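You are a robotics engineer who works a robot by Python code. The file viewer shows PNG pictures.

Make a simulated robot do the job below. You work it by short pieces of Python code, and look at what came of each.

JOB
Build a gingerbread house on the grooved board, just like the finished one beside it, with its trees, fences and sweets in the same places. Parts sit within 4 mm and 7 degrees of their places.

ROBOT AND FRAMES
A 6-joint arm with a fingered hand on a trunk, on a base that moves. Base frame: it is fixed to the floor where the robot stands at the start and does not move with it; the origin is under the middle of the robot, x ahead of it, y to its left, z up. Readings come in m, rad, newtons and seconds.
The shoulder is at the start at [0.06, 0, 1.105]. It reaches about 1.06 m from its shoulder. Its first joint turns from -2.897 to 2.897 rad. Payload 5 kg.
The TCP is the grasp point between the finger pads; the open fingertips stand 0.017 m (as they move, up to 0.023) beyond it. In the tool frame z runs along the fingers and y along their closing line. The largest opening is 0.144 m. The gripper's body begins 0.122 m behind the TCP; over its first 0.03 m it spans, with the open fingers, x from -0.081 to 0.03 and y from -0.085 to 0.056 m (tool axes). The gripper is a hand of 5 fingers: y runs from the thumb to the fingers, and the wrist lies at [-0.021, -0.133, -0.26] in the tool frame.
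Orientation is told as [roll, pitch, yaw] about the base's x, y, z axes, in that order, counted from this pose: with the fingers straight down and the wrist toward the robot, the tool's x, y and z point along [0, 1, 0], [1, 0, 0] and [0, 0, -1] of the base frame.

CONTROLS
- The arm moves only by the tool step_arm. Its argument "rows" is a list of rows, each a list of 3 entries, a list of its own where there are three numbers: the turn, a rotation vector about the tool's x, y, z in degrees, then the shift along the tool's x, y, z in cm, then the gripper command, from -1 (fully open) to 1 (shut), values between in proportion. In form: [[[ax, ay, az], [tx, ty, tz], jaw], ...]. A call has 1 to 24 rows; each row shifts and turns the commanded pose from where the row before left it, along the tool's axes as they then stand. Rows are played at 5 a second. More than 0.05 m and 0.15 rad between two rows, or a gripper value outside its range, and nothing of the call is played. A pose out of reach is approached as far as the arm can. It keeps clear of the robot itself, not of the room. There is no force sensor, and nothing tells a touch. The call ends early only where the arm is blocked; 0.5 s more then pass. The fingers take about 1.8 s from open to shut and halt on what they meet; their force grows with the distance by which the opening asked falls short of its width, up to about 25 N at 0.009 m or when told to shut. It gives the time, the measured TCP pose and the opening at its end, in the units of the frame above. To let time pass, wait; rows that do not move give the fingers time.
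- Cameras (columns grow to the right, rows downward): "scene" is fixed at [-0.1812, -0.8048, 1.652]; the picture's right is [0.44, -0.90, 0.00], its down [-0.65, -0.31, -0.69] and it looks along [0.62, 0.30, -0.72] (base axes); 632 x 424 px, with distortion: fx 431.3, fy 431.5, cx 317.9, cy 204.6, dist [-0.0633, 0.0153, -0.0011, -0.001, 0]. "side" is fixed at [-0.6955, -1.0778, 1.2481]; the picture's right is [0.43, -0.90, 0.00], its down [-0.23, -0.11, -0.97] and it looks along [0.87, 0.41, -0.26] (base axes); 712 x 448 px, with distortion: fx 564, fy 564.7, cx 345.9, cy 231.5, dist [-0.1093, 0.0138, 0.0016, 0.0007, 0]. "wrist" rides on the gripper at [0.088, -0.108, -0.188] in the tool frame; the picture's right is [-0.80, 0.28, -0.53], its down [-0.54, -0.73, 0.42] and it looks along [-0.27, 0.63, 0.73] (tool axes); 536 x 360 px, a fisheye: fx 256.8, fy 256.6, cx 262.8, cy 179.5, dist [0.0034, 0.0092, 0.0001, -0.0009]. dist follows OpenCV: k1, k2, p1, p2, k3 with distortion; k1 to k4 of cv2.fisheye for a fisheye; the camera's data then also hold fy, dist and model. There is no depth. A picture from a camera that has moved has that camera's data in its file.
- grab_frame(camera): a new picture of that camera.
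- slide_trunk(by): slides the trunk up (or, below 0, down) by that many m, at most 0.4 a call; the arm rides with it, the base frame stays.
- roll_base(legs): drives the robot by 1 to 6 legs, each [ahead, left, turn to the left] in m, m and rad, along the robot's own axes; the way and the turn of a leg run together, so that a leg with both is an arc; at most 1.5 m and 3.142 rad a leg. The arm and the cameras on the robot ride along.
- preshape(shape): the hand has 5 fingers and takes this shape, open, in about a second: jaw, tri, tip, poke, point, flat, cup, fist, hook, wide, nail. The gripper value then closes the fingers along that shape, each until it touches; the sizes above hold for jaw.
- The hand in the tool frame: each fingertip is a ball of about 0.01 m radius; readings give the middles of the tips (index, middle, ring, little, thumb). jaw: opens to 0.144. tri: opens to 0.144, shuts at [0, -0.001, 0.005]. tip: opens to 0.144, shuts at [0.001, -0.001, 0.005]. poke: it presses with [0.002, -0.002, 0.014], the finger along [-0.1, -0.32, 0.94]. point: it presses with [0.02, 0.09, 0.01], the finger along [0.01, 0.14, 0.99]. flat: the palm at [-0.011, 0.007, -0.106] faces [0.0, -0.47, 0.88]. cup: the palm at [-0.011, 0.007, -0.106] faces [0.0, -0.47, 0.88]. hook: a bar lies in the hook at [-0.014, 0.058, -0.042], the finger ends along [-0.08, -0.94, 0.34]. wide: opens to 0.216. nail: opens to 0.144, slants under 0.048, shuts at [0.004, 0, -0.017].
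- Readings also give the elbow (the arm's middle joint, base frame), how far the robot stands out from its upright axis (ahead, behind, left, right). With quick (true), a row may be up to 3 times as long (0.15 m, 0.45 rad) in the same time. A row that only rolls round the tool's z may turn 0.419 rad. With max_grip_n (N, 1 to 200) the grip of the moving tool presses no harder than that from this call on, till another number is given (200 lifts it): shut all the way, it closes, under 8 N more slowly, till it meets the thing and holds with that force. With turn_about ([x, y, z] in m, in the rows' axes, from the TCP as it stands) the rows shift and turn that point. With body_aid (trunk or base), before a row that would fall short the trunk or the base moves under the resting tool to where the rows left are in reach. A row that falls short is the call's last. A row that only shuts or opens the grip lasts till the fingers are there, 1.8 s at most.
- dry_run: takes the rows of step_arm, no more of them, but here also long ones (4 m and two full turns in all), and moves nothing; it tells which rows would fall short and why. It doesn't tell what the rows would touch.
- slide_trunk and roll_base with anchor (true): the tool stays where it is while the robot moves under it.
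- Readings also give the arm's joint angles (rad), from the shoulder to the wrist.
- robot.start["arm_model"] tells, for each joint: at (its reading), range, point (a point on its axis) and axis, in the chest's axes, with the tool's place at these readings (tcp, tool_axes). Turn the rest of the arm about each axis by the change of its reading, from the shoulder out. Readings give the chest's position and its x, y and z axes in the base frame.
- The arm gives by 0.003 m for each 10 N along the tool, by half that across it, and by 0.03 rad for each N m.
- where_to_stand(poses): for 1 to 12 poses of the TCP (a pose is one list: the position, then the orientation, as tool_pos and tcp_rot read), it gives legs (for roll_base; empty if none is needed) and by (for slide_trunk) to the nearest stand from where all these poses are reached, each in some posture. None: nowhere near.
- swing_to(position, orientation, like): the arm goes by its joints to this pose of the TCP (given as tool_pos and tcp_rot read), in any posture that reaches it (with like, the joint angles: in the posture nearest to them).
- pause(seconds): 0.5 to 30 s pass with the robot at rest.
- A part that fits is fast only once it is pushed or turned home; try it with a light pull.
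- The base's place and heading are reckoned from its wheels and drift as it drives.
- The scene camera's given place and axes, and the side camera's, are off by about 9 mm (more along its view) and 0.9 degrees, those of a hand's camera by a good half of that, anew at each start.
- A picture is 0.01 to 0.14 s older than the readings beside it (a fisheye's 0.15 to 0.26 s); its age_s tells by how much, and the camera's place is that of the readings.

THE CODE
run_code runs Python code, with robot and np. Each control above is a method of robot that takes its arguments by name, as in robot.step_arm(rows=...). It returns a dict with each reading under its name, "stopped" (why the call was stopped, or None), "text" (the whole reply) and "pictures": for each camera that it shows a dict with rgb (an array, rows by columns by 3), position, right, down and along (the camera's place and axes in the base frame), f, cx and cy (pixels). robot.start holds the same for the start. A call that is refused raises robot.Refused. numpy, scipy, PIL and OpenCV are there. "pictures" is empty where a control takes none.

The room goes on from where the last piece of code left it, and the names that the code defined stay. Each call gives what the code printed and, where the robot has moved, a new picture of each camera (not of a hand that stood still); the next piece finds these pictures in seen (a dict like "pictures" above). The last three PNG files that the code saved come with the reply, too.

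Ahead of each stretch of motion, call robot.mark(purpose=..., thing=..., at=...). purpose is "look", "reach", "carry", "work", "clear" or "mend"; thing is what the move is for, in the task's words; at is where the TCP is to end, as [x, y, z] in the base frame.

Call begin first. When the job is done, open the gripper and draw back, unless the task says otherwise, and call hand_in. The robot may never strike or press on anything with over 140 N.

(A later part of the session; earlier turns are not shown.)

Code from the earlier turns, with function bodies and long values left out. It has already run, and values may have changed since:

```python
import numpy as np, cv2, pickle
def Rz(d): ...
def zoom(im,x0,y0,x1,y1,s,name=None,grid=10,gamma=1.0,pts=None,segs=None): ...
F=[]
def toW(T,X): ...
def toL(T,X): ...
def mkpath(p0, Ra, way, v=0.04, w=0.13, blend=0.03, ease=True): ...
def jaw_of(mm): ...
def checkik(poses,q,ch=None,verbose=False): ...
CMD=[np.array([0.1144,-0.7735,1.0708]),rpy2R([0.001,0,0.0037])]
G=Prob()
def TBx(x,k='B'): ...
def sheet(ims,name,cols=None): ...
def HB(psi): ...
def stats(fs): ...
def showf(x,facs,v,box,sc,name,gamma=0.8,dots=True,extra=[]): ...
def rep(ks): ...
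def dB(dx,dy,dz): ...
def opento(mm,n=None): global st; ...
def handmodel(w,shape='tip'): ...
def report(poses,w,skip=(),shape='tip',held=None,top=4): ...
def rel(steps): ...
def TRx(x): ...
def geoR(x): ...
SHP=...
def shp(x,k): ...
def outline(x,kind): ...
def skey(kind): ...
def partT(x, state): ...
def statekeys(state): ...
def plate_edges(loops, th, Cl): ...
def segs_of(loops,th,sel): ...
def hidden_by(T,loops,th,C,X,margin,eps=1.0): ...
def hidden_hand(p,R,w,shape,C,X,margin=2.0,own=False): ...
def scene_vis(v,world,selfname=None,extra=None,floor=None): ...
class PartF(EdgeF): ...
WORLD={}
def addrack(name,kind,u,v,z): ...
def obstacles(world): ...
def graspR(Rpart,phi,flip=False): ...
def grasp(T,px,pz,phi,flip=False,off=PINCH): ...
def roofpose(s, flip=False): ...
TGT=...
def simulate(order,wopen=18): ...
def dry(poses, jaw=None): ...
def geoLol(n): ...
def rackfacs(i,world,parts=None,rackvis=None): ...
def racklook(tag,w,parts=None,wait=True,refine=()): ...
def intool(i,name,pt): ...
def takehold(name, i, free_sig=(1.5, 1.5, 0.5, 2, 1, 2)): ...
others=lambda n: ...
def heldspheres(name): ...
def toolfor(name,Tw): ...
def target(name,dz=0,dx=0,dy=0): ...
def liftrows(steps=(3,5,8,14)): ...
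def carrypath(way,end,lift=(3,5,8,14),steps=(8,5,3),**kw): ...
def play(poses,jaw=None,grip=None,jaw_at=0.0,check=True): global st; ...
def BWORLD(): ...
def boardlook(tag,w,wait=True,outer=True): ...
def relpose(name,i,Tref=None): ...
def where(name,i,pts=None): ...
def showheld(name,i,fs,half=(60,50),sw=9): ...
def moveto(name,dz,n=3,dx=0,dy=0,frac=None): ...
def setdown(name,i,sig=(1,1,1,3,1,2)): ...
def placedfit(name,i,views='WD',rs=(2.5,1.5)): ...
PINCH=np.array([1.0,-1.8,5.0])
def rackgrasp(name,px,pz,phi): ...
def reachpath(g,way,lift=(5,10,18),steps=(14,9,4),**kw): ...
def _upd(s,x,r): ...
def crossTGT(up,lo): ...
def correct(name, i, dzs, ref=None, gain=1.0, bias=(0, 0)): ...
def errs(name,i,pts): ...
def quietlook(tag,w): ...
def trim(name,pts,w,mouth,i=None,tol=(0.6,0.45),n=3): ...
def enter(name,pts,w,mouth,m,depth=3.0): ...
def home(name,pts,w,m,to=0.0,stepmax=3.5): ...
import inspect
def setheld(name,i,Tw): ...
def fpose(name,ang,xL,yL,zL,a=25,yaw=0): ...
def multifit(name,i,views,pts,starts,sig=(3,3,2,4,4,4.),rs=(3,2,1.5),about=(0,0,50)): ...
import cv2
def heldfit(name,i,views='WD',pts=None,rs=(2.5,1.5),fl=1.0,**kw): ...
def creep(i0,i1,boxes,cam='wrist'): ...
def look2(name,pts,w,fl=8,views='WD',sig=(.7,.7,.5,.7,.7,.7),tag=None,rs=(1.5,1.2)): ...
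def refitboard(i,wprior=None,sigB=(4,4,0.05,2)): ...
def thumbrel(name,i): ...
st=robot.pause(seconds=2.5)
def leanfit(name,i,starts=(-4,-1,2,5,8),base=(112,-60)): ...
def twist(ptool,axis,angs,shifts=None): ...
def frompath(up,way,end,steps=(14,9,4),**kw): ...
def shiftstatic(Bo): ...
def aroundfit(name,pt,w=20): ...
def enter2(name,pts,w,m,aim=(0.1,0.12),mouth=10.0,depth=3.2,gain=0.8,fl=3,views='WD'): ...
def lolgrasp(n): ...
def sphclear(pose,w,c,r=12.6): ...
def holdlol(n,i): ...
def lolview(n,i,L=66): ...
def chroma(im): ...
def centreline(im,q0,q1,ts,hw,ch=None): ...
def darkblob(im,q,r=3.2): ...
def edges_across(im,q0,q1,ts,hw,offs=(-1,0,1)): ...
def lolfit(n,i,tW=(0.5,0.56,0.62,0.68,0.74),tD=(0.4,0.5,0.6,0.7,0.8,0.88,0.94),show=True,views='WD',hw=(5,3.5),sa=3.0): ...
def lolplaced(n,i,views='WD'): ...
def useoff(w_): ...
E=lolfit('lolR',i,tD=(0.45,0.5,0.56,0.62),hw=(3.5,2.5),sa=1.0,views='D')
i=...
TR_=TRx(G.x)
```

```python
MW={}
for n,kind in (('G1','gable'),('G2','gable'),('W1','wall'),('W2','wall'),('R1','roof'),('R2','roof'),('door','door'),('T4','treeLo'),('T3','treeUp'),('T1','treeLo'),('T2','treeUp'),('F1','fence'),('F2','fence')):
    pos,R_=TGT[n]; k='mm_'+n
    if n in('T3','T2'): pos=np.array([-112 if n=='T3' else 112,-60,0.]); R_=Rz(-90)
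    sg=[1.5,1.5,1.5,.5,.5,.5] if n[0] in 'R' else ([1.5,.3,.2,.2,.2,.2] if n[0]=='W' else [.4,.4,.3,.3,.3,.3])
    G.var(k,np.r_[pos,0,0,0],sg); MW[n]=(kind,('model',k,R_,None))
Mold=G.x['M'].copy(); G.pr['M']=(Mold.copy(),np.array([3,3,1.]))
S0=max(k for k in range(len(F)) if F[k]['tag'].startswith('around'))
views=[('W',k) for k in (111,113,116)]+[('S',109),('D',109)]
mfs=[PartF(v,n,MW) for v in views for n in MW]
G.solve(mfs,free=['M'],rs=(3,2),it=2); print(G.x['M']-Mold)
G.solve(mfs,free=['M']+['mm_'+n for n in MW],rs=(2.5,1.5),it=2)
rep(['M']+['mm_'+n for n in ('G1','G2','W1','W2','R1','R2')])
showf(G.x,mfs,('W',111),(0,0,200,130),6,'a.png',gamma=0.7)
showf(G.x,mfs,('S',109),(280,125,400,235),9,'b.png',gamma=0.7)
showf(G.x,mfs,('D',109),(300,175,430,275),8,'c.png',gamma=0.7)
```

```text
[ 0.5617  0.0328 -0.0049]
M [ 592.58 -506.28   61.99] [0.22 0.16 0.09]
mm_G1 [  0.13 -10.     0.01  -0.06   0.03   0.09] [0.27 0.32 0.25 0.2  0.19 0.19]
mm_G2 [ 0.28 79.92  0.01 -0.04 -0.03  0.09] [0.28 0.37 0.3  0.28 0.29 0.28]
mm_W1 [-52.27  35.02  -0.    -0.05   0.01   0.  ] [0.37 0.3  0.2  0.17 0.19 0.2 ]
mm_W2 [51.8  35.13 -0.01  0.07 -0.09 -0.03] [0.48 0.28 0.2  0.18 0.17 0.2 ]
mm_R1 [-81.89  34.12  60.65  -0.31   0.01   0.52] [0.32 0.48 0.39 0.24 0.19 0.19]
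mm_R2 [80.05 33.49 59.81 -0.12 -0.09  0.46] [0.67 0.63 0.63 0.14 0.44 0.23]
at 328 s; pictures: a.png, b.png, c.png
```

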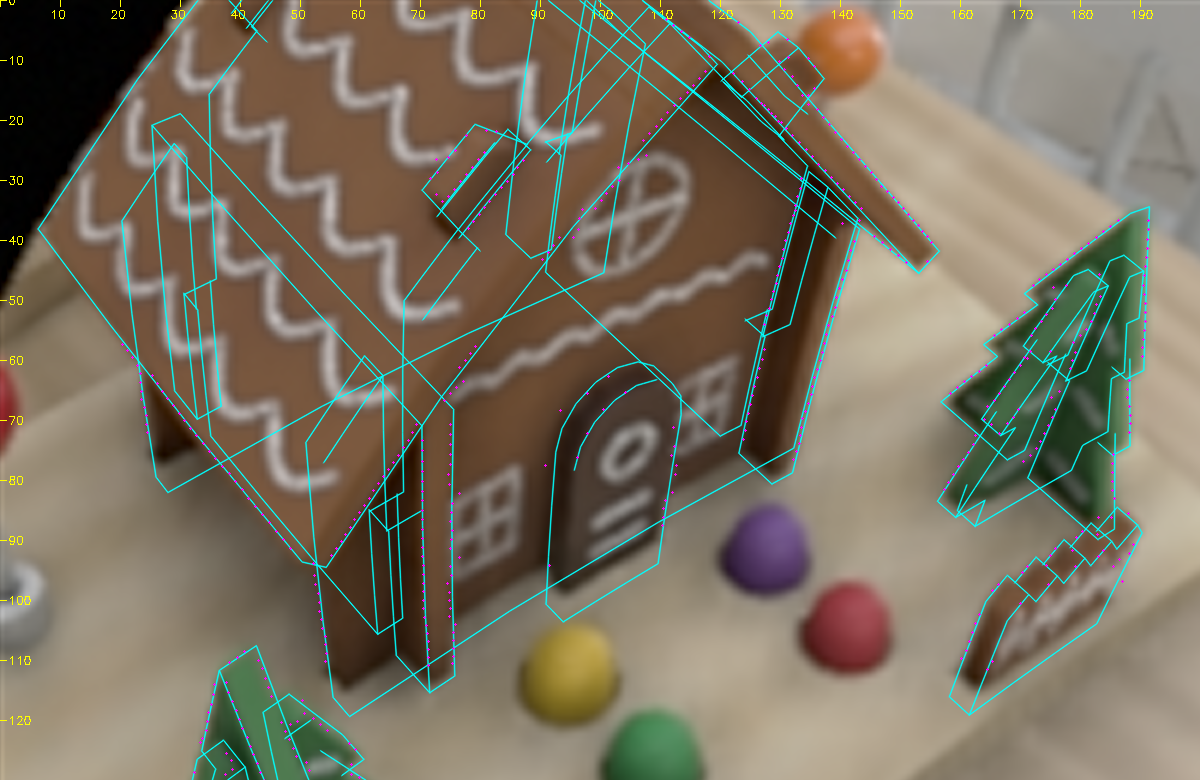

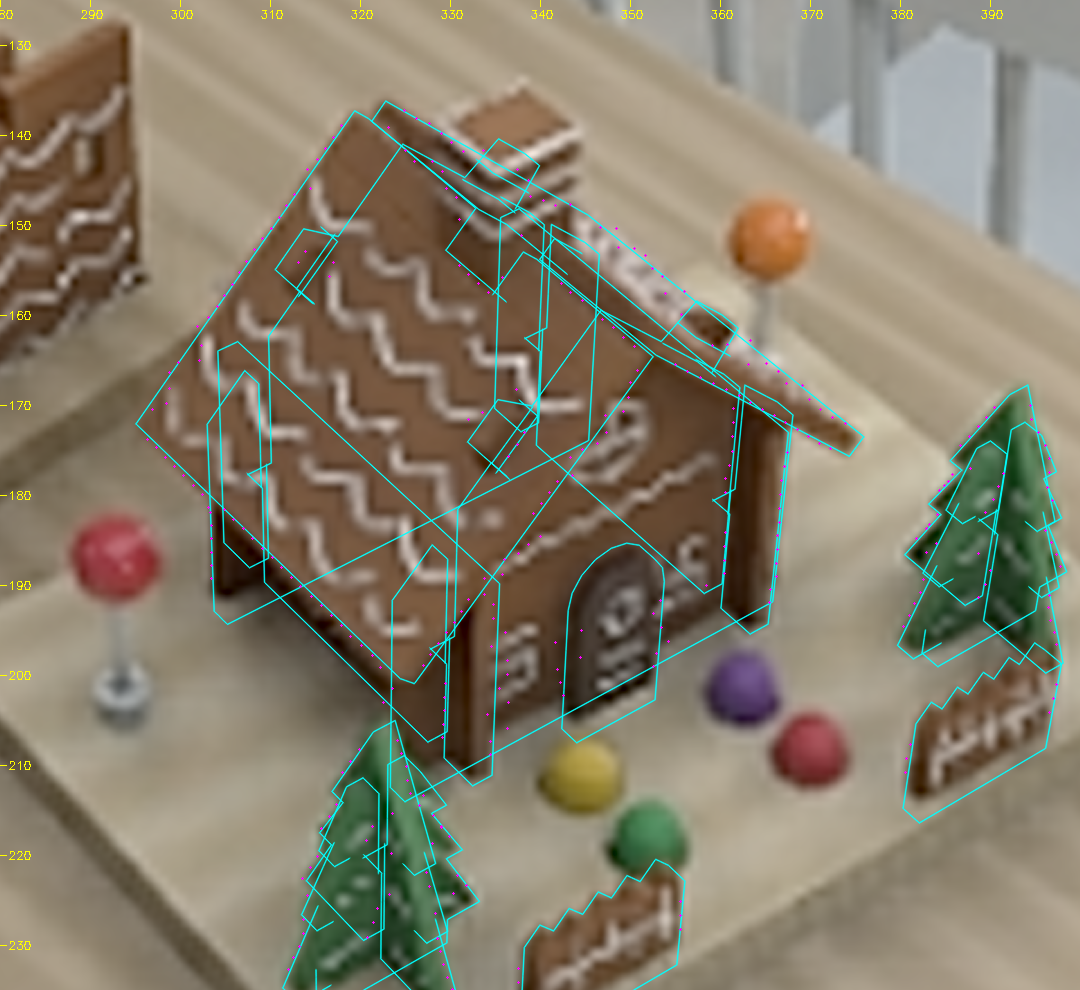

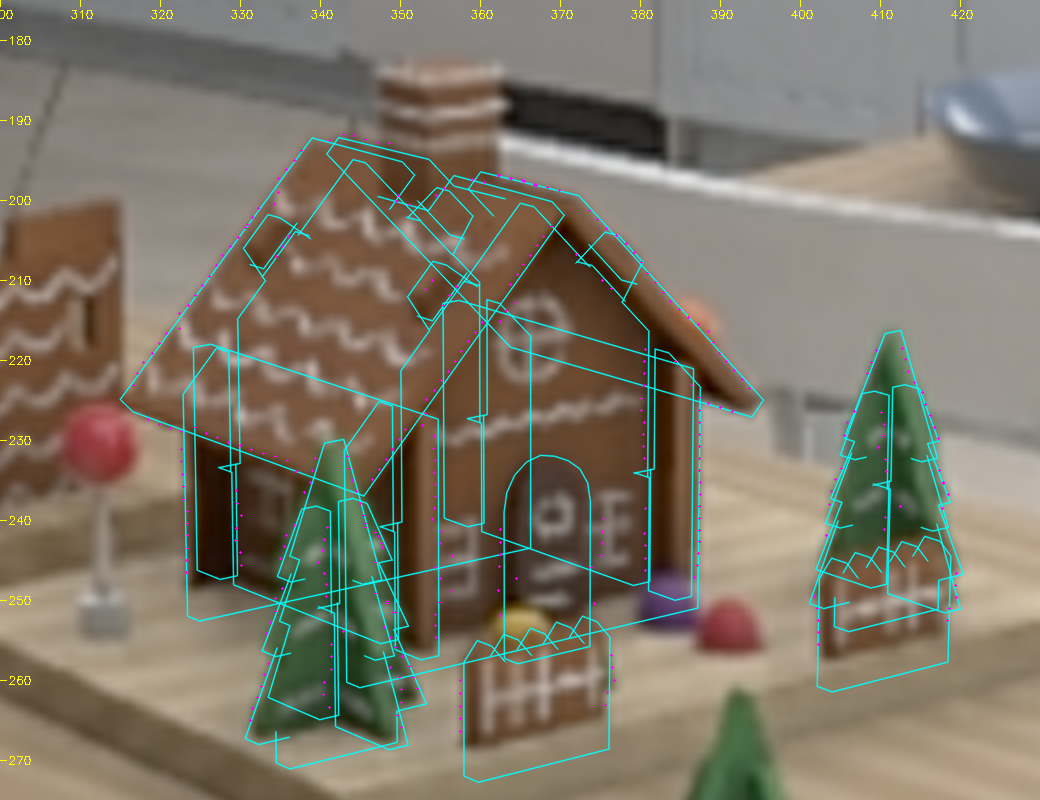

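```python
ks=[k for k in (64,65,77,78,85,86,94,95,102,103,109,110)]
av=np.mean([np.asarray(F[k]['side'],np.float32) for k in ks],0)
a=zoom(av,362,192,402,236,22,gamma=0.5,grid=5)
b=zoom(F[111]['wrist'],112,4,162,54,19,gamma=0.45,grid=5)
sheet([a,b],'a.png',2)
```

```text
at 328 s; pictures: a.png
```

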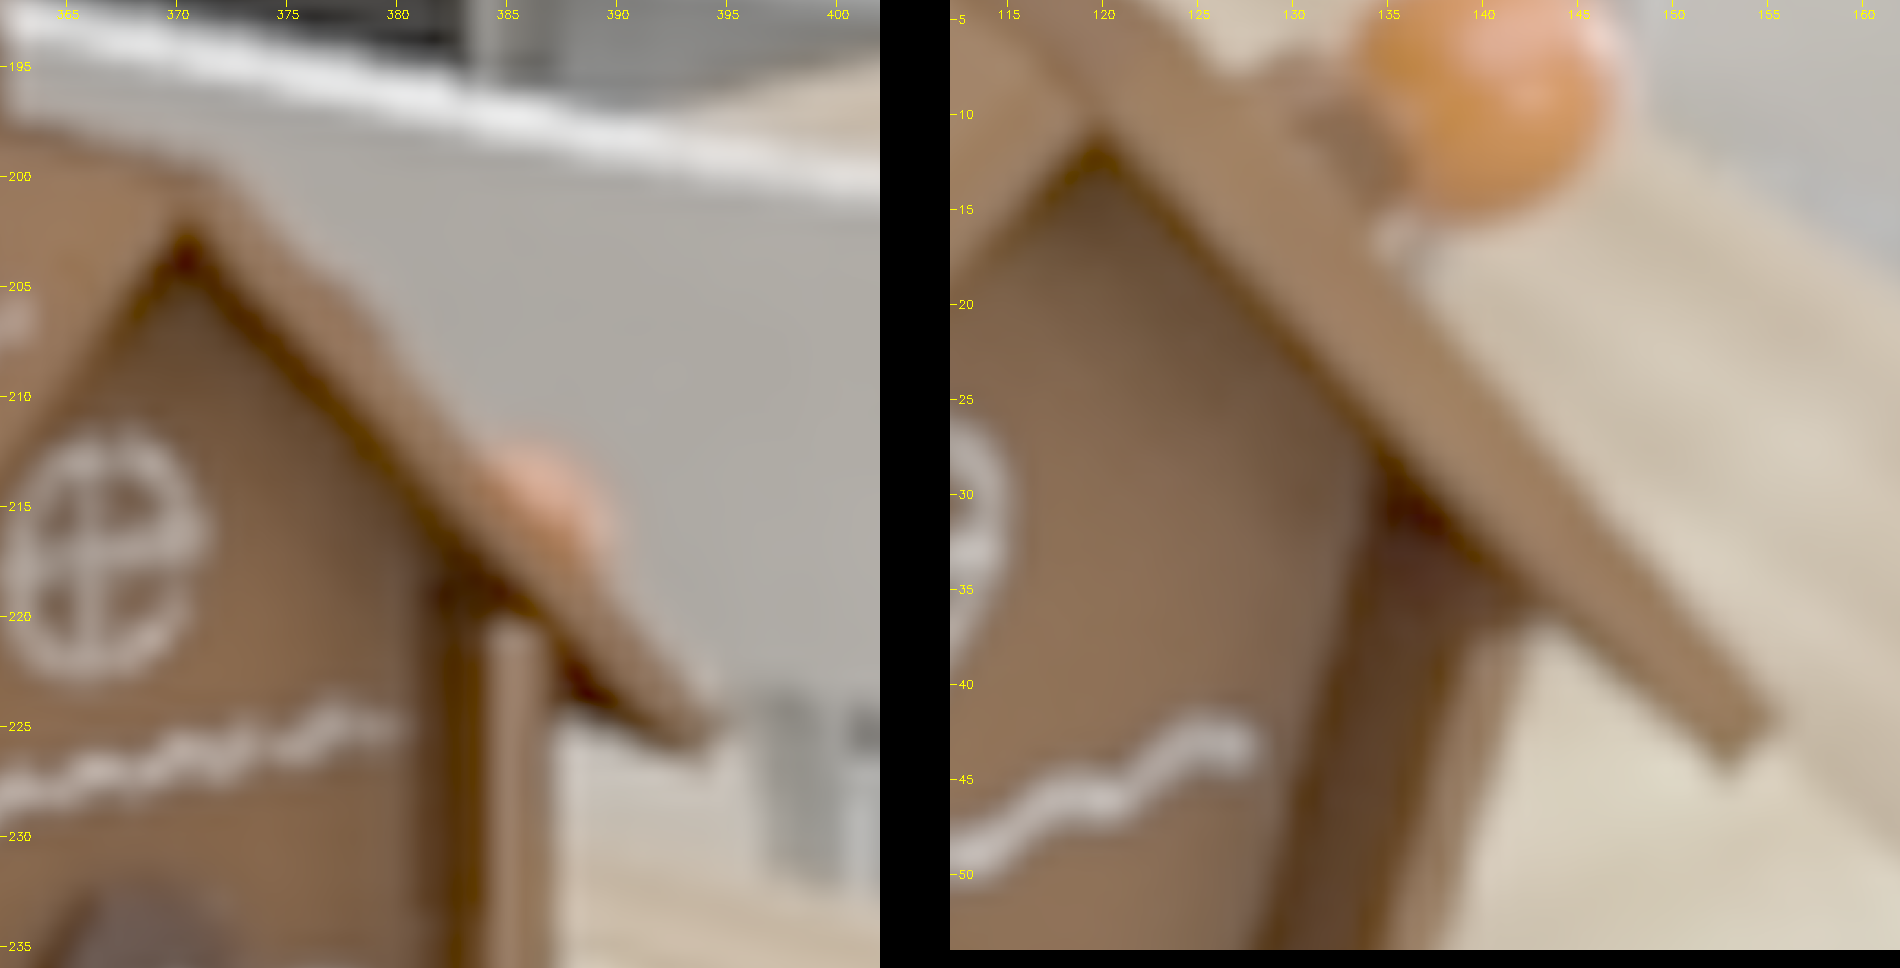

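```python
from matplotlib.path import Path as MP
```

```text
Traceback (most recent call last):
  File "code171", line 1, in <module>
    from matplotlib.path import Path as MP
ModuleNotFoundError: No module named 'matplotlib'
at 328 s; pictures: none, as the robot has not moved
```

```python
hmask=np.zeros((360,536),np.uint8)
cv2.fillPoly(hmask,[np.array([(256,222),(262,200),(300,155),(336,122),(345,106),(400,108),(536,190),(536,360),(420,330),(385,265),(310,310),(280,298),(245,288),(236,265),(250,250),(288,255),(296,225),(275,226)],np.int32)],1)
def wproj(p,R,X):
    t=(np.atleast_2d(X)-p)@R-np.array([0.086,-0.104,-0.184])
    c=t@np.array([[-0.80,0.28,-0.53],[-0.54,-0.73,0.42],[-0.27,0.63,0.73]]).T
    th=np.arctan2(np.hypot(c[:,0],c[:,1]),c[:,2]); ph=np.arctan2(c[:,1],c[:,0]); return np.stack([262.8+256.8*th*np.cos(ph),179.5+256.6*th*np.sin(ph)],1)
TR_=TRx(G.x); res_=[]
for psi in (10,20,30,40):
  for u in (90,130,170,210):
    for v in (150,200,250,300):
      p=toW(TR_,[u,v,215]); R=HB(psi); C=toL(TR_,p+R@np.array([0.086,-0.104,-0.184])); sc=[]
      for n,zs in (('R2',(30,60,80)),('W2',(25,45,60)),('G2',(25,70,95)),('R1',(30,60,80)),('W1',(25,45,60))):
        vv=G.x['r_'+n][1]; X=np.array([[230+a,vv,z] for a in (-40,-20,0,20,40) for z in zs]); q=wproj(p,R,toW(TR_,X))
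        ok=(q[:,0]>5)&(q[:,0]<530)&(q[:,1]>5)&(q[:,1]<355); qi=np.clip(q.astype(int),0,[535,359]); ok&=hmask[qi[:,1],qi[:,0]]==0
        gr=np.degrees(np.arcsin((C[1]-vv)/np.linalg.norm(C-[230,vv,50]))); sc.append((int(ok.sum()) if gr>9 else 0,round(gr)))
      res_.append((min(max(sc[0][0],sc[3][0]),max(sc[1][0],sc[4][0]),sc[2][0]),psi,u,v,sc))
res_.sort(key=lambda r:-r[0])
for r in res_[:14]: print(r)
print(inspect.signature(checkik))
```

```text
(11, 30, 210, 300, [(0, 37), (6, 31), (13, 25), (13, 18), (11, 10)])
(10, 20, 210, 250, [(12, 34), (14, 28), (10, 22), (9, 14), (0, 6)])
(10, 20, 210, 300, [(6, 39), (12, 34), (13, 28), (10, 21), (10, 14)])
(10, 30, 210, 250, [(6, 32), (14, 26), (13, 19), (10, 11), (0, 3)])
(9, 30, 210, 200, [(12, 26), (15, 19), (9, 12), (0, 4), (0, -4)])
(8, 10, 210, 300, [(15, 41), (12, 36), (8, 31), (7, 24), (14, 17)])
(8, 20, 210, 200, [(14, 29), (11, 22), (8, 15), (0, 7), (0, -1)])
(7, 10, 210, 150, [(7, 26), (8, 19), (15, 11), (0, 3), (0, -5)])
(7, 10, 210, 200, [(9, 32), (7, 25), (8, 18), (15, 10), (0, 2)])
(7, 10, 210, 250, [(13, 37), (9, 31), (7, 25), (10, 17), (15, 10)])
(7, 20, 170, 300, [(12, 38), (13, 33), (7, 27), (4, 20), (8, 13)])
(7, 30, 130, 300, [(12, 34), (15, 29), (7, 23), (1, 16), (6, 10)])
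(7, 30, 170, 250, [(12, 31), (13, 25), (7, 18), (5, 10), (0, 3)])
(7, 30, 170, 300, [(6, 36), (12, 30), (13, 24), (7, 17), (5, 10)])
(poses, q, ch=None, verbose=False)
at 328 s; pictures: none, as the robot has not moved
```

```python
TGT['G1']=(np.array([0,80,0.]),np.eye(3)); TGT['G2']=(np.array([0,-10,0.]),np.eye(3))
TGT['W1']=(np.array([-52,35,0.]),Rz(-90)); TGT['W2']=(np.array([52,35,0.]),Rz(-90))
ch0=np.array(st['chest position']); q0=np.array(st['joint angles']); print(ch0,q0)
def chain(keys,dz):
    poses=mkpath(CMD[0]+[0,0,dz],CMD[1],keys,v=0.047,w=0.149)
    c=checkik(poses,q0,ch0+[0,0,dz]); return c
def up_(g,h): return (g[0]+[0,0,h*1e-3],g[1])
def place(n,px,pz,phi,dz=0,flip=False): return grasp(target(n,dz),px,pz,phi,flip=flip,off=PINCH)
mid=lambda z,psi:(np.array([0.52,-0.42,z]),HB(psi))
for dz in (0,0.08,0.15):
    print('trunk',dz)
    g=rackgrasp('G1',0,117,0)
    seqs={'G1rack':[mid(1.06,50),up_(g,60),g],'G1lift':[mid(1.06,50),g,up_(g,160)],'G1mid':[mid(1.06,50),g,up_(g,160),mid(1.13,50)],'G1put':[place('G1',0,117,0)],'G2put':[place('G2',0,117,0,70)],
     'W1':[place('W1',0,66,0,90),place('W1',0,66,0)],'W2':[place('W2',0,66,0,90),place('W2',0,66,0)],
     'R1':[place('W1',0,66,0,90),place('R1',0,86,0,30),place('R1',0,86,0)],'R2':[place('W2',0,66,0,90),place('R2',0,86,0,30),place('R2',0,86,0)]}
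    for k,s in seqs.items():
        c=chain(s,dz); print('  ',k,c['err'],c['smin'],c['maxstep'],c['q'])
print(robot.start['arm_model'] if False else [np.round(j['range'],2).tolist() for j in robot.start['arm_model']['joints']] if isinstance(robot.start['arm_model'],dict) and 'joints' in robot.start['arm_model'] else robot.start['arm_model'])
```

```text
[ 0.0051 -0.31    0.9555] [ 1.093  0.073  0.     1.977  0.461  0.829 -1.422]
trunk 0
   G1rack 0.0 0.074 0.98 [-0.87  0.52  0.    1.3   0.53  0.52 -0.56]
   G1lift 0.0 0.022 0.98 [-0.87  0.69  0.    0.61  0.23  1.09 -0.52]
   G1mid 0.0 0.039 0.98 [-0.13 -0.21  0.    1.78  0.39  0.81 -0.57]
   G1put 0.0 0.096 0.99 [ 0.57  0.24  0.    1.71  0.62  0.3  -0.46]
   G2put 0.0 0.098 0.99 [ 0.71  0.06  0.    1.76  0.54  0.52 -0.58]
   W1 0.0 0.067 1.11 [ 0.18  0.05  0.    2.08 -0.72  0.25  2.2 ]
   W2 0.0 0.07 1.1 [ 0.35  0.2   0.    1.89 -0.64  0.17  2.03]
   R1 0.0 0.067 1.11 [ 0.55  0.49  0.    1.3  -0.22  1.09  1.1 ]
   R2 0.0 0.07 1.1 [ 0.03  0.14  0.    2.3  -1.83  0.65  2.93]
trunk 0.08
   G1rack 0.0 0.086 0.97 [-0.87  0.56  0.    1.43  0.65  0.35 -0.62]
   G1lift 0.0 0.064 0.97 [-0.87  0.53  0.    1.08  0.41  0.73 -0.52]
   G1mid 0.0 0.07 0.97 [-0.13 -0.23  0.    1.99  0.5   0.6  -0.6 ]
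   G1put 0.0 0.095 0.97 [ 0.57  0.3   0.    1.82  0.76  0.13 -0.55]
   G2put 0.0 0.097 0.97 [ 0.71  0.1   0.    1.92  0.67  0.33 -0.65]
   W1 0.0 0.058 1.1 [ 0.18  0.15  0.    2.17 -0.79  0.1   2.43]
   W2 0.0 0.061 1.09 [ 0.35  0.29  0.    1.97 -0.72  0.02  2.25]
   R1 0.0 0.058 1.1 [ 0.55  0.52  0.    1.45 -0.1   0.85  1.19]
   R2 0.0316 0.061 1.09 [ 0.03  0.3   0.    2.32 -1.91  0.69  3.  ]
trunk 0.15
   G1rack 0.0 0.089 0.96 [-0.87  0.62  0.    1.51  0.75  0.22 -0.69]
   G1lift 0.0 0.079 0.96 [-0.87  0.52  0.    1.27  0.52  0.54 -0.56]
   G1mid 0.0 0.083 0.96 [-0.13 -0.21  0.    2.15  0.61  0.43 -0.65]
   G1put 0.0 0.088 0.96 [ 0.57  0.38  0.    1.89  0.9   0.01 -0.66]
   G2put 0.0 0.095 0.95 [ 0.71  0.16  0.    2.01  0.79  0.19 -0.74]
   W1 0.0 0.049 1.1 [ 0.18  0.27  0.    2.21 -0.9  -0.02  2.65]
   W2 0.0 0.051 1.09 [ 0.35  0.4   0.    2.01 -0.83 -0.09  2.46]
   R1 0.0 0.049 1.1 [ 0.55  0.58  0.    1.53 -0.03  0.67  1.25]
   R2 0.0727 0.051 1.09 [ 0.03  0.46  0.    2.31 -1.97  0.73  3.  ]
{'at': [1.74463, 0.16441, 0.0, 1.78722, 0.15865, 1.63747, -2.42915], 'range': [[-2.86234, 2.86234], [-1.46608, 2.05949], [0.0, 0.0], [0.03491, 2.56563], [-2.86234, 2.86234], [-2.86234, 2.86234], [-3.00197, 3.00197]], 'point': [[0.0605, 0.0008, -0.1714], [0.0605, 0.001, 0.0002], [0.0576, -0.016, 0.1049], [0.044, -0.0938, 0.3429], [0.0204, -0.2282, 0.3305], [-0.0244, -0.4834, 0.2271], [0.0177, -0.4834, 0.1711]], 'axis': [[-0.0005, -0.0009, -1.0], [0.9849, -0.1729, -0.0003], [0.0, 0.0, 0.0], [0.9849, -0.1729, -0.0003], [-0.1607, -0.9147, -0.3708], [0.7531, -0.6553, -0.0587], [0.6014, -0.0007, -0.799]], 'slides': [False, False, False, False, False, False, False], 'tcp': [0.1088, -0.4623, -0.0332], 'tool_axes': [[-0.0001, 1.0, -0.0009], [1.0, 0.0001, -0.0005], [-0.0005, -0.0009, -1.0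]]}
at 328 s; pictures: none, as the robot has not moved
```

```python
import types
def gnames(f,seen=None):
    seen=set() if seen is None else seen
    def walk(co):
        for n in co.co_names:
            if n in globals() and n not in seen:
                seen.add(n)
                if isinstance(globals()[n],types.FunctionType): walk(globals()[n].__code__)
        for c in co.co_consts:
            if isinstance(c,types.CodeType): walk(c)
    walk(f.__code__); return seen
print(gnames(checkik))
allg=set()
for n,f in list(globals().items()):
    if isinstance(f,types.FunctionType): allg|=gnames(f)
    elif isinstance(f,type) and f.__module__ not in ('builtins',) and n in('Prob','EdgeF','BlobF','PartF','PtF','Cam'):
        for m_ in f.__dict__.values():
            if isinstance(m_,types.FunctionType): allg|=gnames(m_)
print(sorted(n for n in allg if not isinstance(globals()[n],(types.FunctionType,types.ModuleType,type))))
```

```text
{'AX', 'TA', 'T', 'Rot', 'RC', 'np', 'q0', 'QR', 'CH', 'fk', 'ik', 'TC', 'AP', 'act'}
['AP', 'AX', 'BODY', 'C', 'C0', 'CH', 'CMD', 'F', 'FILLED', 'FLIP', 'G', 'GAM', 'HELDR', 'I3', 'JAW', 'LL', 'OB', 'OBS', 'OBd', 'OFF', 'OFFS', 'PHE', 'PINCH', 'PS', 'PT', 'QR', 'R', 'R0', 'RC', 'RHE', 'RS', 'SHP', 'SPH', 'SPLIT', 'STATIC', 'T', 'TA', 'TC', 'TGT', 'U', 'Ur', 'V', 'Vr', 'WORLD', '_ic', 'act', 'ang', 'bk', 'cD', 'cD0', 'cS', 'cS0', 'cW0', 'ch0', 'd', 'ez', 'f0', 'gum_held', 'hkeep', 'known', 'labB', 'lev', 'm_g', 'm_gth', 'names', 'o', 'polB', 'q0', 'robot', 'sig', 'st', 'v']
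at 328 s; pictures: none, as the robot has not moved
```

```python
import dis,collections
use=collections.defaultdict(set)
def lg(co,owner):
    for ins in dis.get_instructions(co):
        if ins.opname=='LOAD_GLOBAL' and ins.argval in globals() and not isinstance(globals()[ins.argval],(types.FunctionType,types.ModuleType,type)): use[ins.argval].add(owner)
    for c in co.co_consts:
        if isinstance(c,types.CodeType): lg(c,owner)
for n_,f_ in list(globals().items()):
    if isinstance(f_,types.FunctionType): lg(f_.__code__,n_)
    elif isinstance(f_,type) and n_ in('Prob','EdgeF','BlobF','PartF','PtF','Cam'):
        for m_ in f_.__dict__.values():
            if isinstance(m_,types.FunctionType): lg(m_.__code__,n_)
for k_ in sorted(use):
    if k_ not in('G','F','CMD','WORLD','robot','st'): print(k_,sorted(use[k_])[:8])
q0=np.array(robot.start['arm_model']['at'])
print(checkik([(CMD[0],CMD[1])],st['joint angles'],np.array(st['chest position'])))
```

```text
AP ['fk']
AX ['fk']
BODY ['scene_vis']
C0 ['res']
CH ['checkik', 'qof']
FILLED ['boardlook', 'gumcheck', 'gumcheck2', 'refitboard']
FLIP ['geoHG']
GAM ['imof']
HELDR ['graspR', 'takehold']
I3 ['addrack', 'graspR']
JAW ['dry', 'go', 'grip', 'gripmove', 'opento', 'play']
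LL ['lolfit']
OB ['add', 'res']
OBS ['plan', 'report']
OBd ['BD']
OFF ['T2C', 'gumcarry', 'setoff', 'useoff']
OFFS ['useoff']
PHE ['_camof0', 'poses3', 'regframe']
PINCH ['aroundfit', 'place', 'rackgrasp']
PS ['lolgrasp']
PT ['RK']
QR ['ik']
R0 ['HR', 'R2rpy', 'rpy2R']
RC ['checkik', 'qof', 'simulate']
RHE ['_camof0', 'poses3', 'regframe']
RS ['lolfit']
SHP ['shp']
SPH ['geoLol', 'lolfit', 'lolplaced', 'tipgeo', 'tipvis']
SPLIT ['play']
STATIC ['obstacles', 'shiftstatic']
TA ['fk']
TC ['fk']
TGT ['crossTGT', 'setdown', 'simulate', 'target']
U ['BD', 'tiltU']
Ur ['RK']
V ['BD']
Vr ['RK']
_ic ['imof']
act ['checkik', 'fk', 'ik', 'jerr']
ang ['gumpts']
bk ['bdx']
cD ['both']
cD0 ['_camof0']
cS ['both']
cS0 ['_camof0']
cW0 ['_camof0']
ch0 ['chain']
ez ['BD', 'RK', 'both']
f0 ['both']
gum_held ['gumcheck', 'gumcheck2']
hkeep ['gumcheck2']
known ['res']
labB ['boardlook', 'gumcheck', 'gumcheck2', 'refitboard']
lev ['res']
m_g ['gumcheck', 'gumcheck2']
m_gth ['gumcheck', 'gumcheck2', 'gumgrab']
names ['res']
polB ['boardfacs', 'boardlook', 'refitboard']
q0 ['chain', 'fk']
use ['lg']
{'err': np.float64(0.0), 'smin': np.float64(0.093), 'maxstep': np.float64(0.01), 'q': array([ 1.1 ,  0.08,  0.  ,  1.97,  0.46,  0.83, -1.43])}
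at 328 s; pictures: none, as the robot has not moved
```

```python
def chain(keys,dz):
    poses=mkpath(CMD[0]+[0,0,dz],CMD[1],keys,v=0.047,w=0.149)
    return checkik(poses,st['joint angles'],np.array(st['chest position'])+[0,0,dz])
for dz in (0,0.08,0.15):
    print('trunk',dz)
    g=rackgrasp('G1',0,117,0)
    seqs={'G1rack':[mid(1.06,50),up_(g,60),g],'G1lift':[mid(1.06,50),g,up_(g,160)],'G1mid':[mid(1.06,50),g,up_(g,100),mid(1.13,50)],'G1put':[place('G1',0,117,0)],'G2put':[place('G2',0,117,0,70)],
     'W1':[place('W1',0,66,0,90),place('W1',0,66,0)],'W2':[place('W2',0,66,0,90),place('W2',0,66,0)],
     'R1':[place('W1',0,66,0,90),place('R1',0,86,0,30),place('R1',0,86,0)],'R2':[place('W2',0,66,0,90),place('R2',0,86,0,30),place('R2',0,86,0)]}
    for k,s in seqs.items():
        c=chain(s,dz); print('  ',k,c['err'],c['smin'],c['maxstep'],c['q'])
```

```text
trunk 0
   G1rack 0.0 0.074 0.15 [-0.22  0.61  0.    1.11  0.23  1.33 -1.57]
   G1lift 0.0 0.022 0.24 [-0.22  0.78  0.    0.42 -0.07  1.9  -1.52]
   G1mid 0.0 0.066 0.17 [ 0.52 -0.11  0.    1.59  0.09  1.62 -1.58]
   G1put 0.0 0.096 0.13 [ 1.22  0.33  0.    1.52  0.31  1.11 -1.47]
   G2put 0.0 0.098 0.1 [ 1.36  0.16  0.    1.57  0.24  1.33 -1.59]
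   W1 0.0 0.067 0.32 [ 0.83  0.14  0.    1.89 -1.02  1.06  1.19]
   W2 0.0 0.07 0.28 [ 1.01  0.29  0.    1.7  -0.94  0.98  1.02]
   R1 0.0 0.067 0.32 [ 1.2   0.58  0.    1.11 -0.52  1.9   0.09]
   R2 0.0 0.07 0.29 [ 0.68  0.23  0.    2.11 -2.13  1.45  1.92]
trunk 0.08
   G1rack 0.0 0.086 0.14 [-0.22  0.65  0.    1.24  0.35  1.15 -1.63]
   G1lift 0.0 0.064 0.14 [-0.22  0.63  0.    0.89  0.11  1.54 -1.53]
   G1mid 0.0 0.082 0.14 [ 0.52 -0.14  0.    1.8   0.2   1.41 -1.61]
   G1put 0.0 0.095 0.12 [ 1.22  0.39  0.    1.63  0.45  0.94 -1.56]
   G2put 0.0 0.097 0.08 [ 1.36  0.19  0.    1.73  0.36  1.14 -1.66]
   W1 0.0 0.058 0.36 [ 0.83  0.24  0.    1.98 -1.09  0.9   1.42]
   W2 0.0 0.061 0.32 [ 1.01  0.38  0.    1.78 -1.02  0.83  1.24]
   R1 0.0 0.058 0.36 [ 1.2   0.61  0.    1.26 -0.41  1.66  0.19]
   R2 0.0 0.061 0.32 [ 0.68  0.39  0.    2.13 -2.21  1.49  2.1 ]
trunk 0.15
   G1rack 0.0 0.089 0.14 [-0.22  0.71  0.    1.32  0.45  1.03 -1.7 ]
   G1lift 0.0 0.079 0.14 [-0.22  0.61  0.    1.08  0.21  1.35 -1.56]
   G1mid 0.0 0.088 0.14 [ 0.52 -0.12  0.    1.96  0.31  1.24 -1.66]
   G1put 0.0 0.088 0.1 [ 1.22  0.47  0.    1.7   0.6   0.82 -1.67]
   G2put 0.0 0.095 0.09 [ 1.36  0.26  0.    1.82  0.49  0.99 -1.75]
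   W1 0.0 0.049 0.41 [ 0.83  0.36  0.    2.02 -1.2   0.79  1.64]
   W2 0.0 0.051 0.36 [ 1.01  0.49  0.    1.82 -1.13  0.72  1.45]
   R1 0.0 0.049 0.41 [ 1.2   0.67  0.    1.34 -0.33  1.48  0.24]
   R2 0.0 0.051 0.37 [ 0.68  0.56  0.    2.11 -2.27  1.54  2.24]
at 328 s; pictures: none, as the robot has not moved
```

```python
OBS=obstacles(WORLD); useoff('R')
g=rackgrasp('G1',0,113,0)
stop=(toW(TRx(G.x),[212,255,205]),HB(32))
up=[(CMD[0]+dB(0,0,5),CMD[1]),(CMD[0]+dB(0,0,18),CMD[1]),(CMD[0]+dB(0,0,40),CMD[1])]
ps=up+mkpath(up[-1][0],up[-1][1],[(np.array([0.44,-0.64,1.0]),HB(4)),(np.array([0.53,-0.41,1.055]),HB(15)),stop],v=0.047,w=0.149)
report(ps,36,top=5)
if dry(ps):
    robot.mark(purpose='reach',thing='back gable',at=list(g[0]))
    play(ps,jaw=jaw_of(22),jaw_at=0.4)
    i=racklook('overG1',22); stats(F[i]['facs'])
    zoom(F[i]['wrist'],130,170,380,360,4.5,'a.png',gamma=0.7)
    showf(G.x,F[i]['facs'],('W',i),(130,170,380,360),4.5,'b.png',gamma=0.7)
```

```text
Traceback (most recent call last):
  File "code177", line 6, in <module>
    report(ps,36,top=5)
    ~~~~~~^^^^^^^^^^^^^
  File "code43", line 46, in report
    print(len(poses),'rows err',c['err'],'smin',c['smin'],'step',c['maxstep'],'q',c['q'],clearance(dense(CMD[0],CMD[1],poses),w,OBS,shape,held,skip,top))
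                                                                                         ~~~~~~~~~^^^^^^^^^^^^^^^^^^^^^^^^^^^^^^^^^^^^^^^^^^^^^^^^^^^^^^
TypeError: chain() missing 1 required positional argument: 'dz'
at 328 s; pictures: none, as the robot has not moved
```

```python
trunkchain=chain
def users(name):
    out=[]
    def has(co): return any(i_.opname=='LOAD_GLOBAL' and i_.argval==name for i_ in dis.get_instructions(co)) or any(has(c) for c in co.co_consts if isinstance(c,types.CodeType))
    for n_,f_ in list(globals().items()):
        if isinstance(f_,types.FunctionType) and has(f_.__code__): out.append((n_,f_.__code__.co_filename))
        elif isinstance(f_,type) and n_ in('Prob','EdgeF','BlobF','PartF','PtF','Cam'):
            out+=[(n_,m_.__name__) for m_ in f_.__dict__.values() if isinstance(m_,types.FunctionType) and has(m_.__code__)]
    return out
for n_ in ('chain','mid','place','up_','twist','creep','chroma','stop','use','lg','fpose'): print(n_,users(n_))
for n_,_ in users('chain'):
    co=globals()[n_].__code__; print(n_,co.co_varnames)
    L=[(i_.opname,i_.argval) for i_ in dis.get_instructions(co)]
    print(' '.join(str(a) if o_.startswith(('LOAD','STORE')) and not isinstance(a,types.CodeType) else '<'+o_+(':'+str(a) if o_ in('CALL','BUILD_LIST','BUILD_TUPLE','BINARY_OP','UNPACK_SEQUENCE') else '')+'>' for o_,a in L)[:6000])
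```

```text
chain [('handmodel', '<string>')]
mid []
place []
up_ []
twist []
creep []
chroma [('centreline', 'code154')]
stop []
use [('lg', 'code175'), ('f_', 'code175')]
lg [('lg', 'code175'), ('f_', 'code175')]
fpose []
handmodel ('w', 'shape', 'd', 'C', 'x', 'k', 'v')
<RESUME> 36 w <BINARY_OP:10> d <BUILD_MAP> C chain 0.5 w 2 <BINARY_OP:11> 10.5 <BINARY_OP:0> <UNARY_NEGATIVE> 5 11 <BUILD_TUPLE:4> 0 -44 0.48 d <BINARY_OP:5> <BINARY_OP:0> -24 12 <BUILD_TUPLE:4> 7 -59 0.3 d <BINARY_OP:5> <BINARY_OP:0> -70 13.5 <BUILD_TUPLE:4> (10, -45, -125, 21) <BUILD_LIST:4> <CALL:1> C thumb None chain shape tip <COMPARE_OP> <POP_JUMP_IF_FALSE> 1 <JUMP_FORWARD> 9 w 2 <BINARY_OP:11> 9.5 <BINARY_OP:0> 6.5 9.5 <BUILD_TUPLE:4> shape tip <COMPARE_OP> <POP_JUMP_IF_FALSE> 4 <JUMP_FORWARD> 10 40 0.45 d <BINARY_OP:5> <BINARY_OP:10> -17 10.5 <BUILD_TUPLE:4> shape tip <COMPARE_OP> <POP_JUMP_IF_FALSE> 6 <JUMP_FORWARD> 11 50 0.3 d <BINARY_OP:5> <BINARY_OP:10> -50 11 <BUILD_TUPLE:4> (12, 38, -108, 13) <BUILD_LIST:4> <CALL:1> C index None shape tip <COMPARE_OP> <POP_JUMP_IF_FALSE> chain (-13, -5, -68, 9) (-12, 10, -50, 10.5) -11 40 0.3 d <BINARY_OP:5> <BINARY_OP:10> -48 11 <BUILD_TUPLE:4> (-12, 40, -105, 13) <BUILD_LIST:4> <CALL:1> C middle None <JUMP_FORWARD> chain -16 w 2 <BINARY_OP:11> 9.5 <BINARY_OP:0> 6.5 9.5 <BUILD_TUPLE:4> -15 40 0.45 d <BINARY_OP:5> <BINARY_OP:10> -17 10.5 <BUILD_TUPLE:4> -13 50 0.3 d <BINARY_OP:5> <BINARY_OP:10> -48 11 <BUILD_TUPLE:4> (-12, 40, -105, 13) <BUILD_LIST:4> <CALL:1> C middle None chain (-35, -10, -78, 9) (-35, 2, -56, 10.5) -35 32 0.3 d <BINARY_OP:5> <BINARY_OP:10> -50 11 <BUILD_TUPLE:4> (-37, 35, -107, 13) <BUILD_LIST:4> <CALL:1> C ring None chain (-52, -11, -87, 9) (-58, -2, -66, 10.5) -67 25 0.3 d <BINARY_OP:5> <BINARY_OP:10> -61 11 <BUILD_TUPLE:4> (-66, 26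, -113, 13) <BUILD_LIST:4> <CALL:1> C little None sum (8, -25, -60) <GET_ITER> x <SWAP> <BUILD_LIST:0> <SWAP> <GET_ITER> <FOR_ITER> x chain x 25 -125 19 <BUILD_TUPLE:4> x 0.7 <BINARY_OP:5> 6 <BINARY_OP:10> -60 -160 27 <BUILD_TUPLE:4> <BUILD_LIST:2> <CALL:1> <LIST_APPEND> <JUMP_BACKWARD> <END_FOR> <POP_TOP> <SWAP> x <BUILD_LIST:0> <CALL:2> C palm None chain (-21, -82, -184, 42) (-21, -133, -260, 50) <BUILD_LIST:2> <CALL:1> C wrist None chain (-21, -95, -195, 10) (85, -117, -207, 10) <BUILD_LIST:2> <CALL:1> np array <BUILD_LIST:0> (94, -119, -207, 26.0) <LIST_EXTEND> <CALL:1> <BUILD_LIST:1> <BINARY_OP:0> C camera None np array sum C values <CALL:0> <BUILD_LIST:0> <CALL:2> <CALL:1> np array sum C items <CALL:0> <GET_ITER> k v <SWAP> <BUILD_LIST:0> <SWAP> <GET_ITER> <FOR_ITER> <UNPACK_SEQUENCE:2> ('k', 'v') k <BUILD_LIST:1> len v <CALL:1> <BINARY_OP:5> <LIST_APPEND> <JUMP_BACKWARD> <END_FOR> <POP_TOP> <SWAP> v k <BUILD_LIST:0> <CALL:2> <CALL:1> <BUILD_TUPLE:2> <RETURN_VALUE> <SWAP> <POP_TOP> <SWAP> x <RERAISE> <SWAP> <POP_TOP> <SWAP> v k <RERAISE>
at 328 s; pictures: none, as the robot has not moved
```

```python
def chain(pts,step=5.0):
    pts=[np.array(p_,float) for p_ in pts]; out=[]
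    for a_,b_ in zip(pts,pts[1:]):
        n_=max(1,int(np.ceil(np.linalg.norm((b_-a_)[:3])/step))); out+=[a_+(b_-a_)*t_ for t_ in np.arange(n_)/n_]
    return out+[pts[-1]]
print(handmodel(20,'tip')[0].shape)
report(ps,36,top=5)
if dry(ps):
    robot.mark(purpose='reach',thing='back gable',at=list(g[0]))
    play(ps,jaw=jaw_of(22),jaw_at=0.4)
    i=racklook('overG1',22); stats(F[i]['facs'])
    zoom(F[i]['wrist'],130,170,380,360,4.5,'a.png',gamma=0.7)
    showf(G.x,F[i]['facs'],('W',i),(130,170,380,360),4.5,'b.png',gamma=0.7)
```

```text
(232, 4)
21 rows err 0.0 smin 0.092 step 0.11 q [-0.35  0.22  0.    1.46 -0.36  0.96 -0.08] [(8.2, 'lolR', 'thumb', 0), (45.9, 'sock-1', 'index', 0), (54.4, 'board', 'index', 0), (55.9, 'mchim', 'index', 30), (56.3, 'T3', 'thumb', 0)]
every row is in reach
t 333.9 rows 21 read-cmd mm [ 0.2 -0.3 -2. ] deg [ 0.03  0.12 -0.08] width 19.8 trunk [-0.364, 0.226]
w117 [-0.49  0.24  0.18  0.2  -0.09 -0.23] [0.36 0.26 0.34 0.09 0.1  0.06]
true-cmd [-1.38  0.19 -1.52] [ 0.22  0.02 -0.27]
[(('W', 117), 'R2', 51, 0.4), (('W', 117), 'W2', 73, 0.58), (('W', 117), 'G2', 86, 0.33), (('W', 117), 'R1', 88, 0.36), (('W', 117), 'W1', 105, 0.53), (('W', 117), 'G1', 44, 0.72), (('W', 117), 'rack', 49, 0.23)]
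at 334 s; pictures: scene, wrist, side, a.png, b.png
```

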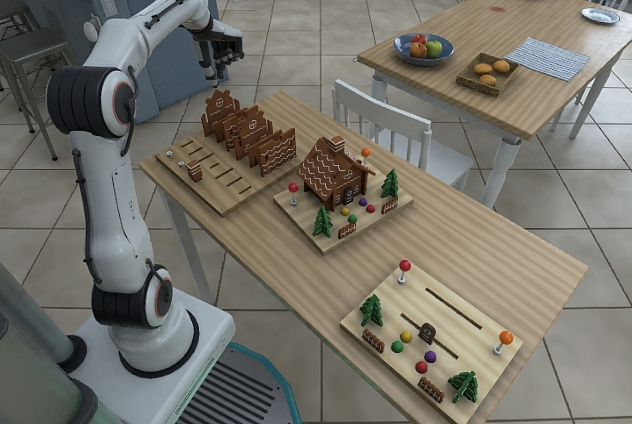

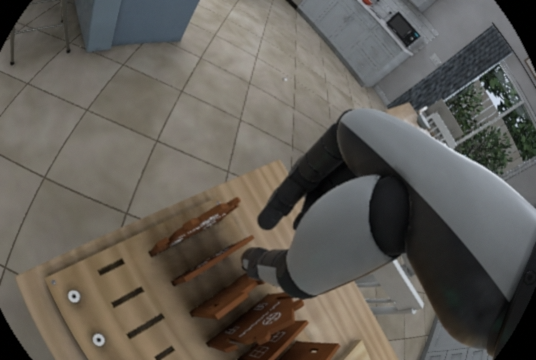

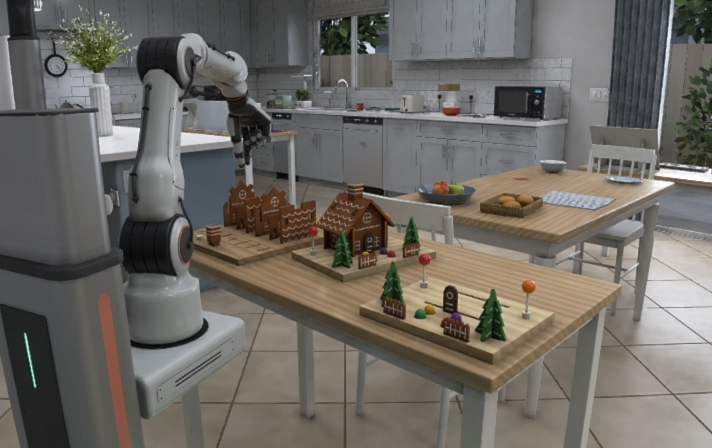

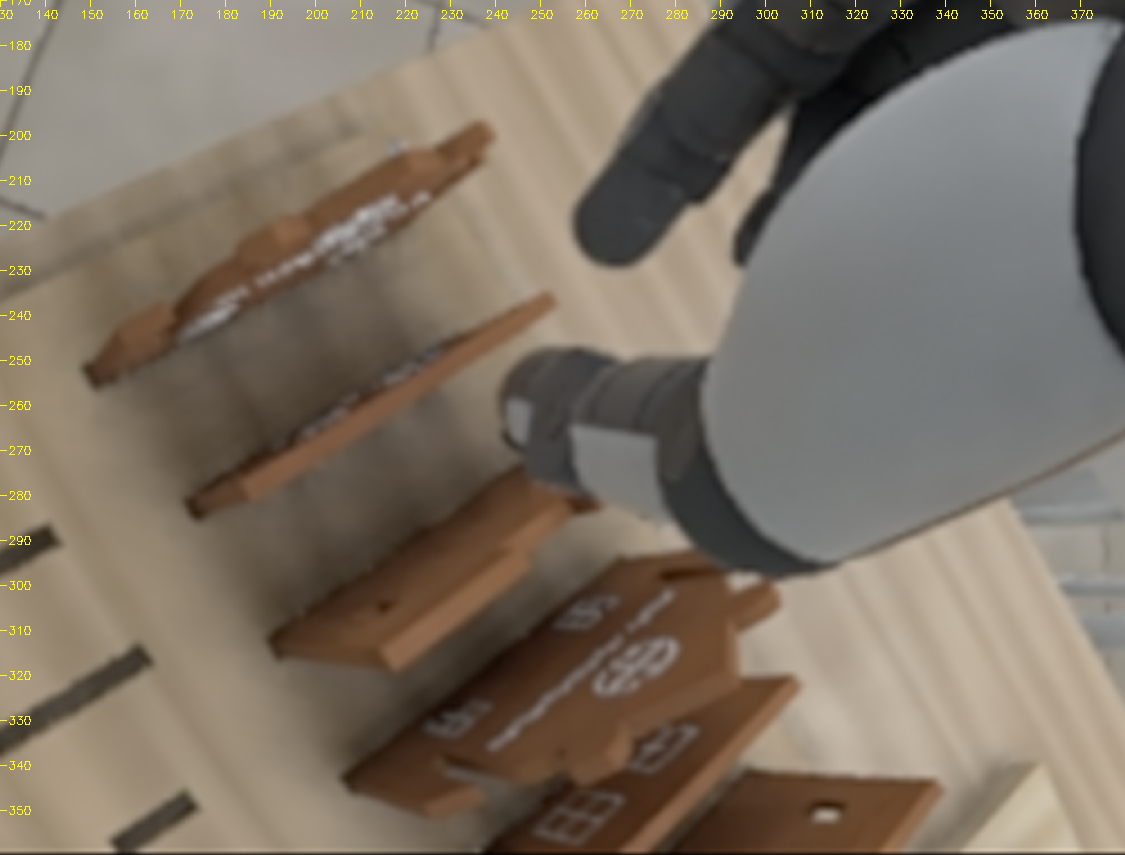

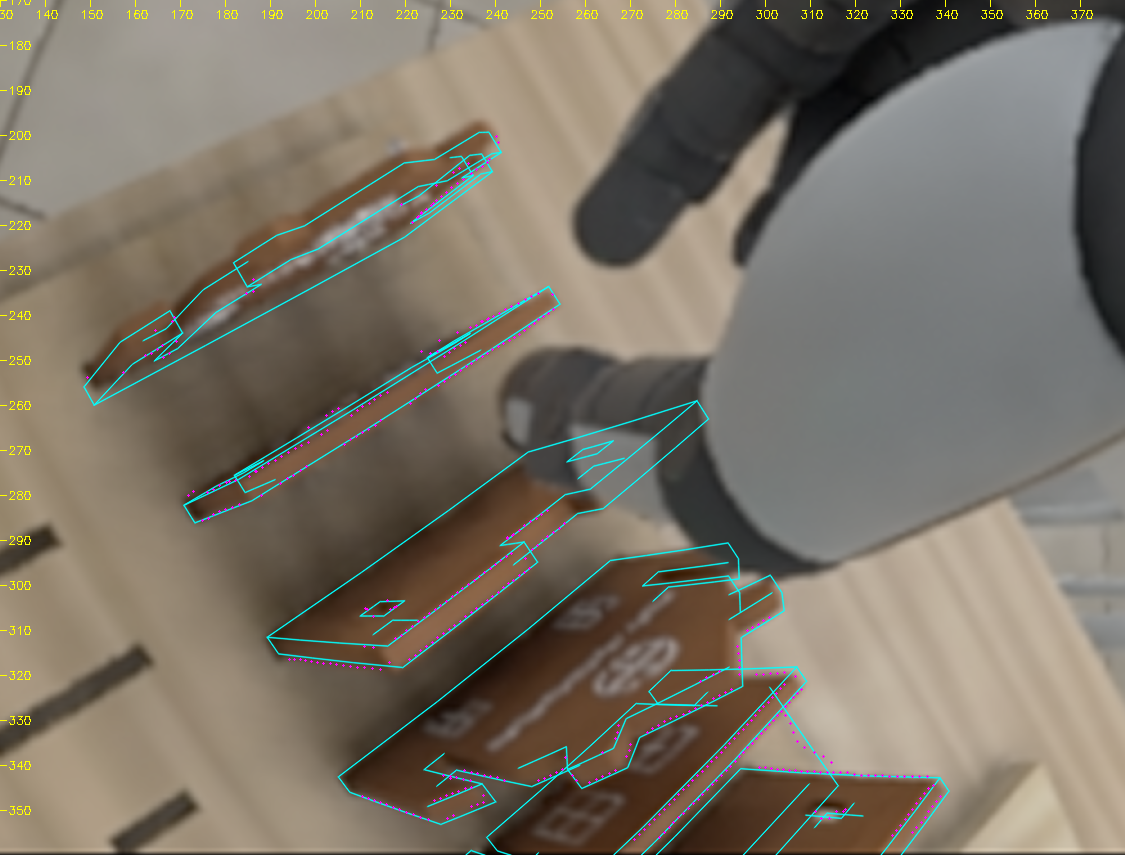

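```python
RW={k:w for k,w in WORLD.items() if w[1][0]=='rack'}
rf=[64,65,77,85,94,102,109,110,117]
G.x['r_G1'][1]=306.3; G.x['r_G1'][0]=230
for n in ('R2','W2','G2','R1','W1','G1'): G.pr['r_'+n]=(G.x['r_'+n].copy(),np.array([1.5,2,.7,1,.3,.5]))
rfs=[PartF(('W',k),n,RW) for k in rf for n in ('R2','W2','G2','R1','W1','G1')]+[PartF((c,k),n,RW) for c in 'SD' for k in (108,) for n in ('R2','W2','G2','R1','W1','G1')]
edg=[f for k in rf for f in F[k]['facs'] if f.name in('rack','lolR','lolO')]
free=['r_'+n for n in ('R2','W2','G2','R1','W1','G1')]
G.solve(rfs+edg,free=['r_G1'],rs=(3,2),it=2); rep(['r_G1'])
G.solve(rfs+edg,free=free+['w%d'%k for k in rf],rs=(2.5,1.5),it=2); rep(free)
def summ(fs):
    d_=collections.defaultdict(list)
    for f in fs:
        r=f.res(G.x)*f.sig
        if len(r): d_[f.name]+=list(r)
    print({k:(len(v),round(float(np.sqrt(np.mean(np.square(v)))),2)) for k,v in d_.items()})
summ(rfs+edg)
showf(G.x,rfs,('W',117),(130,170,380,360),4.5,'b.png',gamma=0.7)
showf(G.x,rfs,('W',109),(290,260,450,360),7,'a.png',gamma=0.7)
print(SHP)
```

```text
r_G1 [230.84 306.84   0.01   0.15  -0.05  -0.16] [0.33 0.23 0.22 0.12 0.19 0.09]
r_R2 [230.19  35.33  -8.98   0.07  -0.04  -0.15] [0.39 0.59 0.32 0.36 0.22 0.28]
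r_W2 [229.91  88.29  -8.84  -0.41  -0.03  -0.  ] [0.44 0.47 0.33 0.35 0.26 0.22]
r_G2 [229.78 143.11  -0.34   0.12   0.16  -0.04] [0.3  0.24 0.27 0.13 0.17 0.1 ]
r_R1 [230.53 197.04  -9.8   -0.    -0.1   -0.08] [0.38 0.25 0.25 0.14 0.17 0.07]
r_W1 [231.22 251.83  -9.33   0.34   0.03   0.04] [0.4  0.21 0.28 0.14 0.2  0.06]
r_G1 [230.13 305.58  -0.2    0.07   0.02   0.04] [0.36 0.31 0.29 0.13 0.19 0.11]
{'W1': (998, 0.34), 'G1': (536, 0.29), 'G2': (476, 0.4), 'R1': (637, 0.37), 'W2': (216, 0.37), 'R2': (188, 0.5), 'rack': (960, 0.21), 'lolR': (169, 0.26), 'lolO': (144, 0.34)}
{'tree': {'b': 30, 'x1': 19, 'z1': 26, 'o1': 24, 'x2': 14, 'z2': 48, 'o2': 18, 'H': 89, 'top': 67, 'sw': 4.3, 'sl': 35, 'tab': 20, 'd': 10, 'su': 35}, 'fence': {'a': 25, 'z1': 26, 'z2': 31, 'd': 10}, 'door': {'a': 15, 'z1': 39, 'H': 54, 'd': 10}, 'gable': {'a': 70, 'H': 135, 'xs': 53, 'sw': 4.3, 'sl': 38, 's0': 32.5, 's1': 50.5, 't0': 35, 't1': 48, 'th': 13, 'd': 10, 'k': 1.0}, 'wall': {'a': 64, 'H': 77, 'xs': 45, 'sw': 4.3, 'sl': 38}, 'roof': {'a': 64, 'H': 110, 'na': 13.5, 'nd': 15, 'hx': 45, 'hw': 4.3, 's0': 32, 's1': 51}}
at 334 s; pictures: b.png, a.png
```

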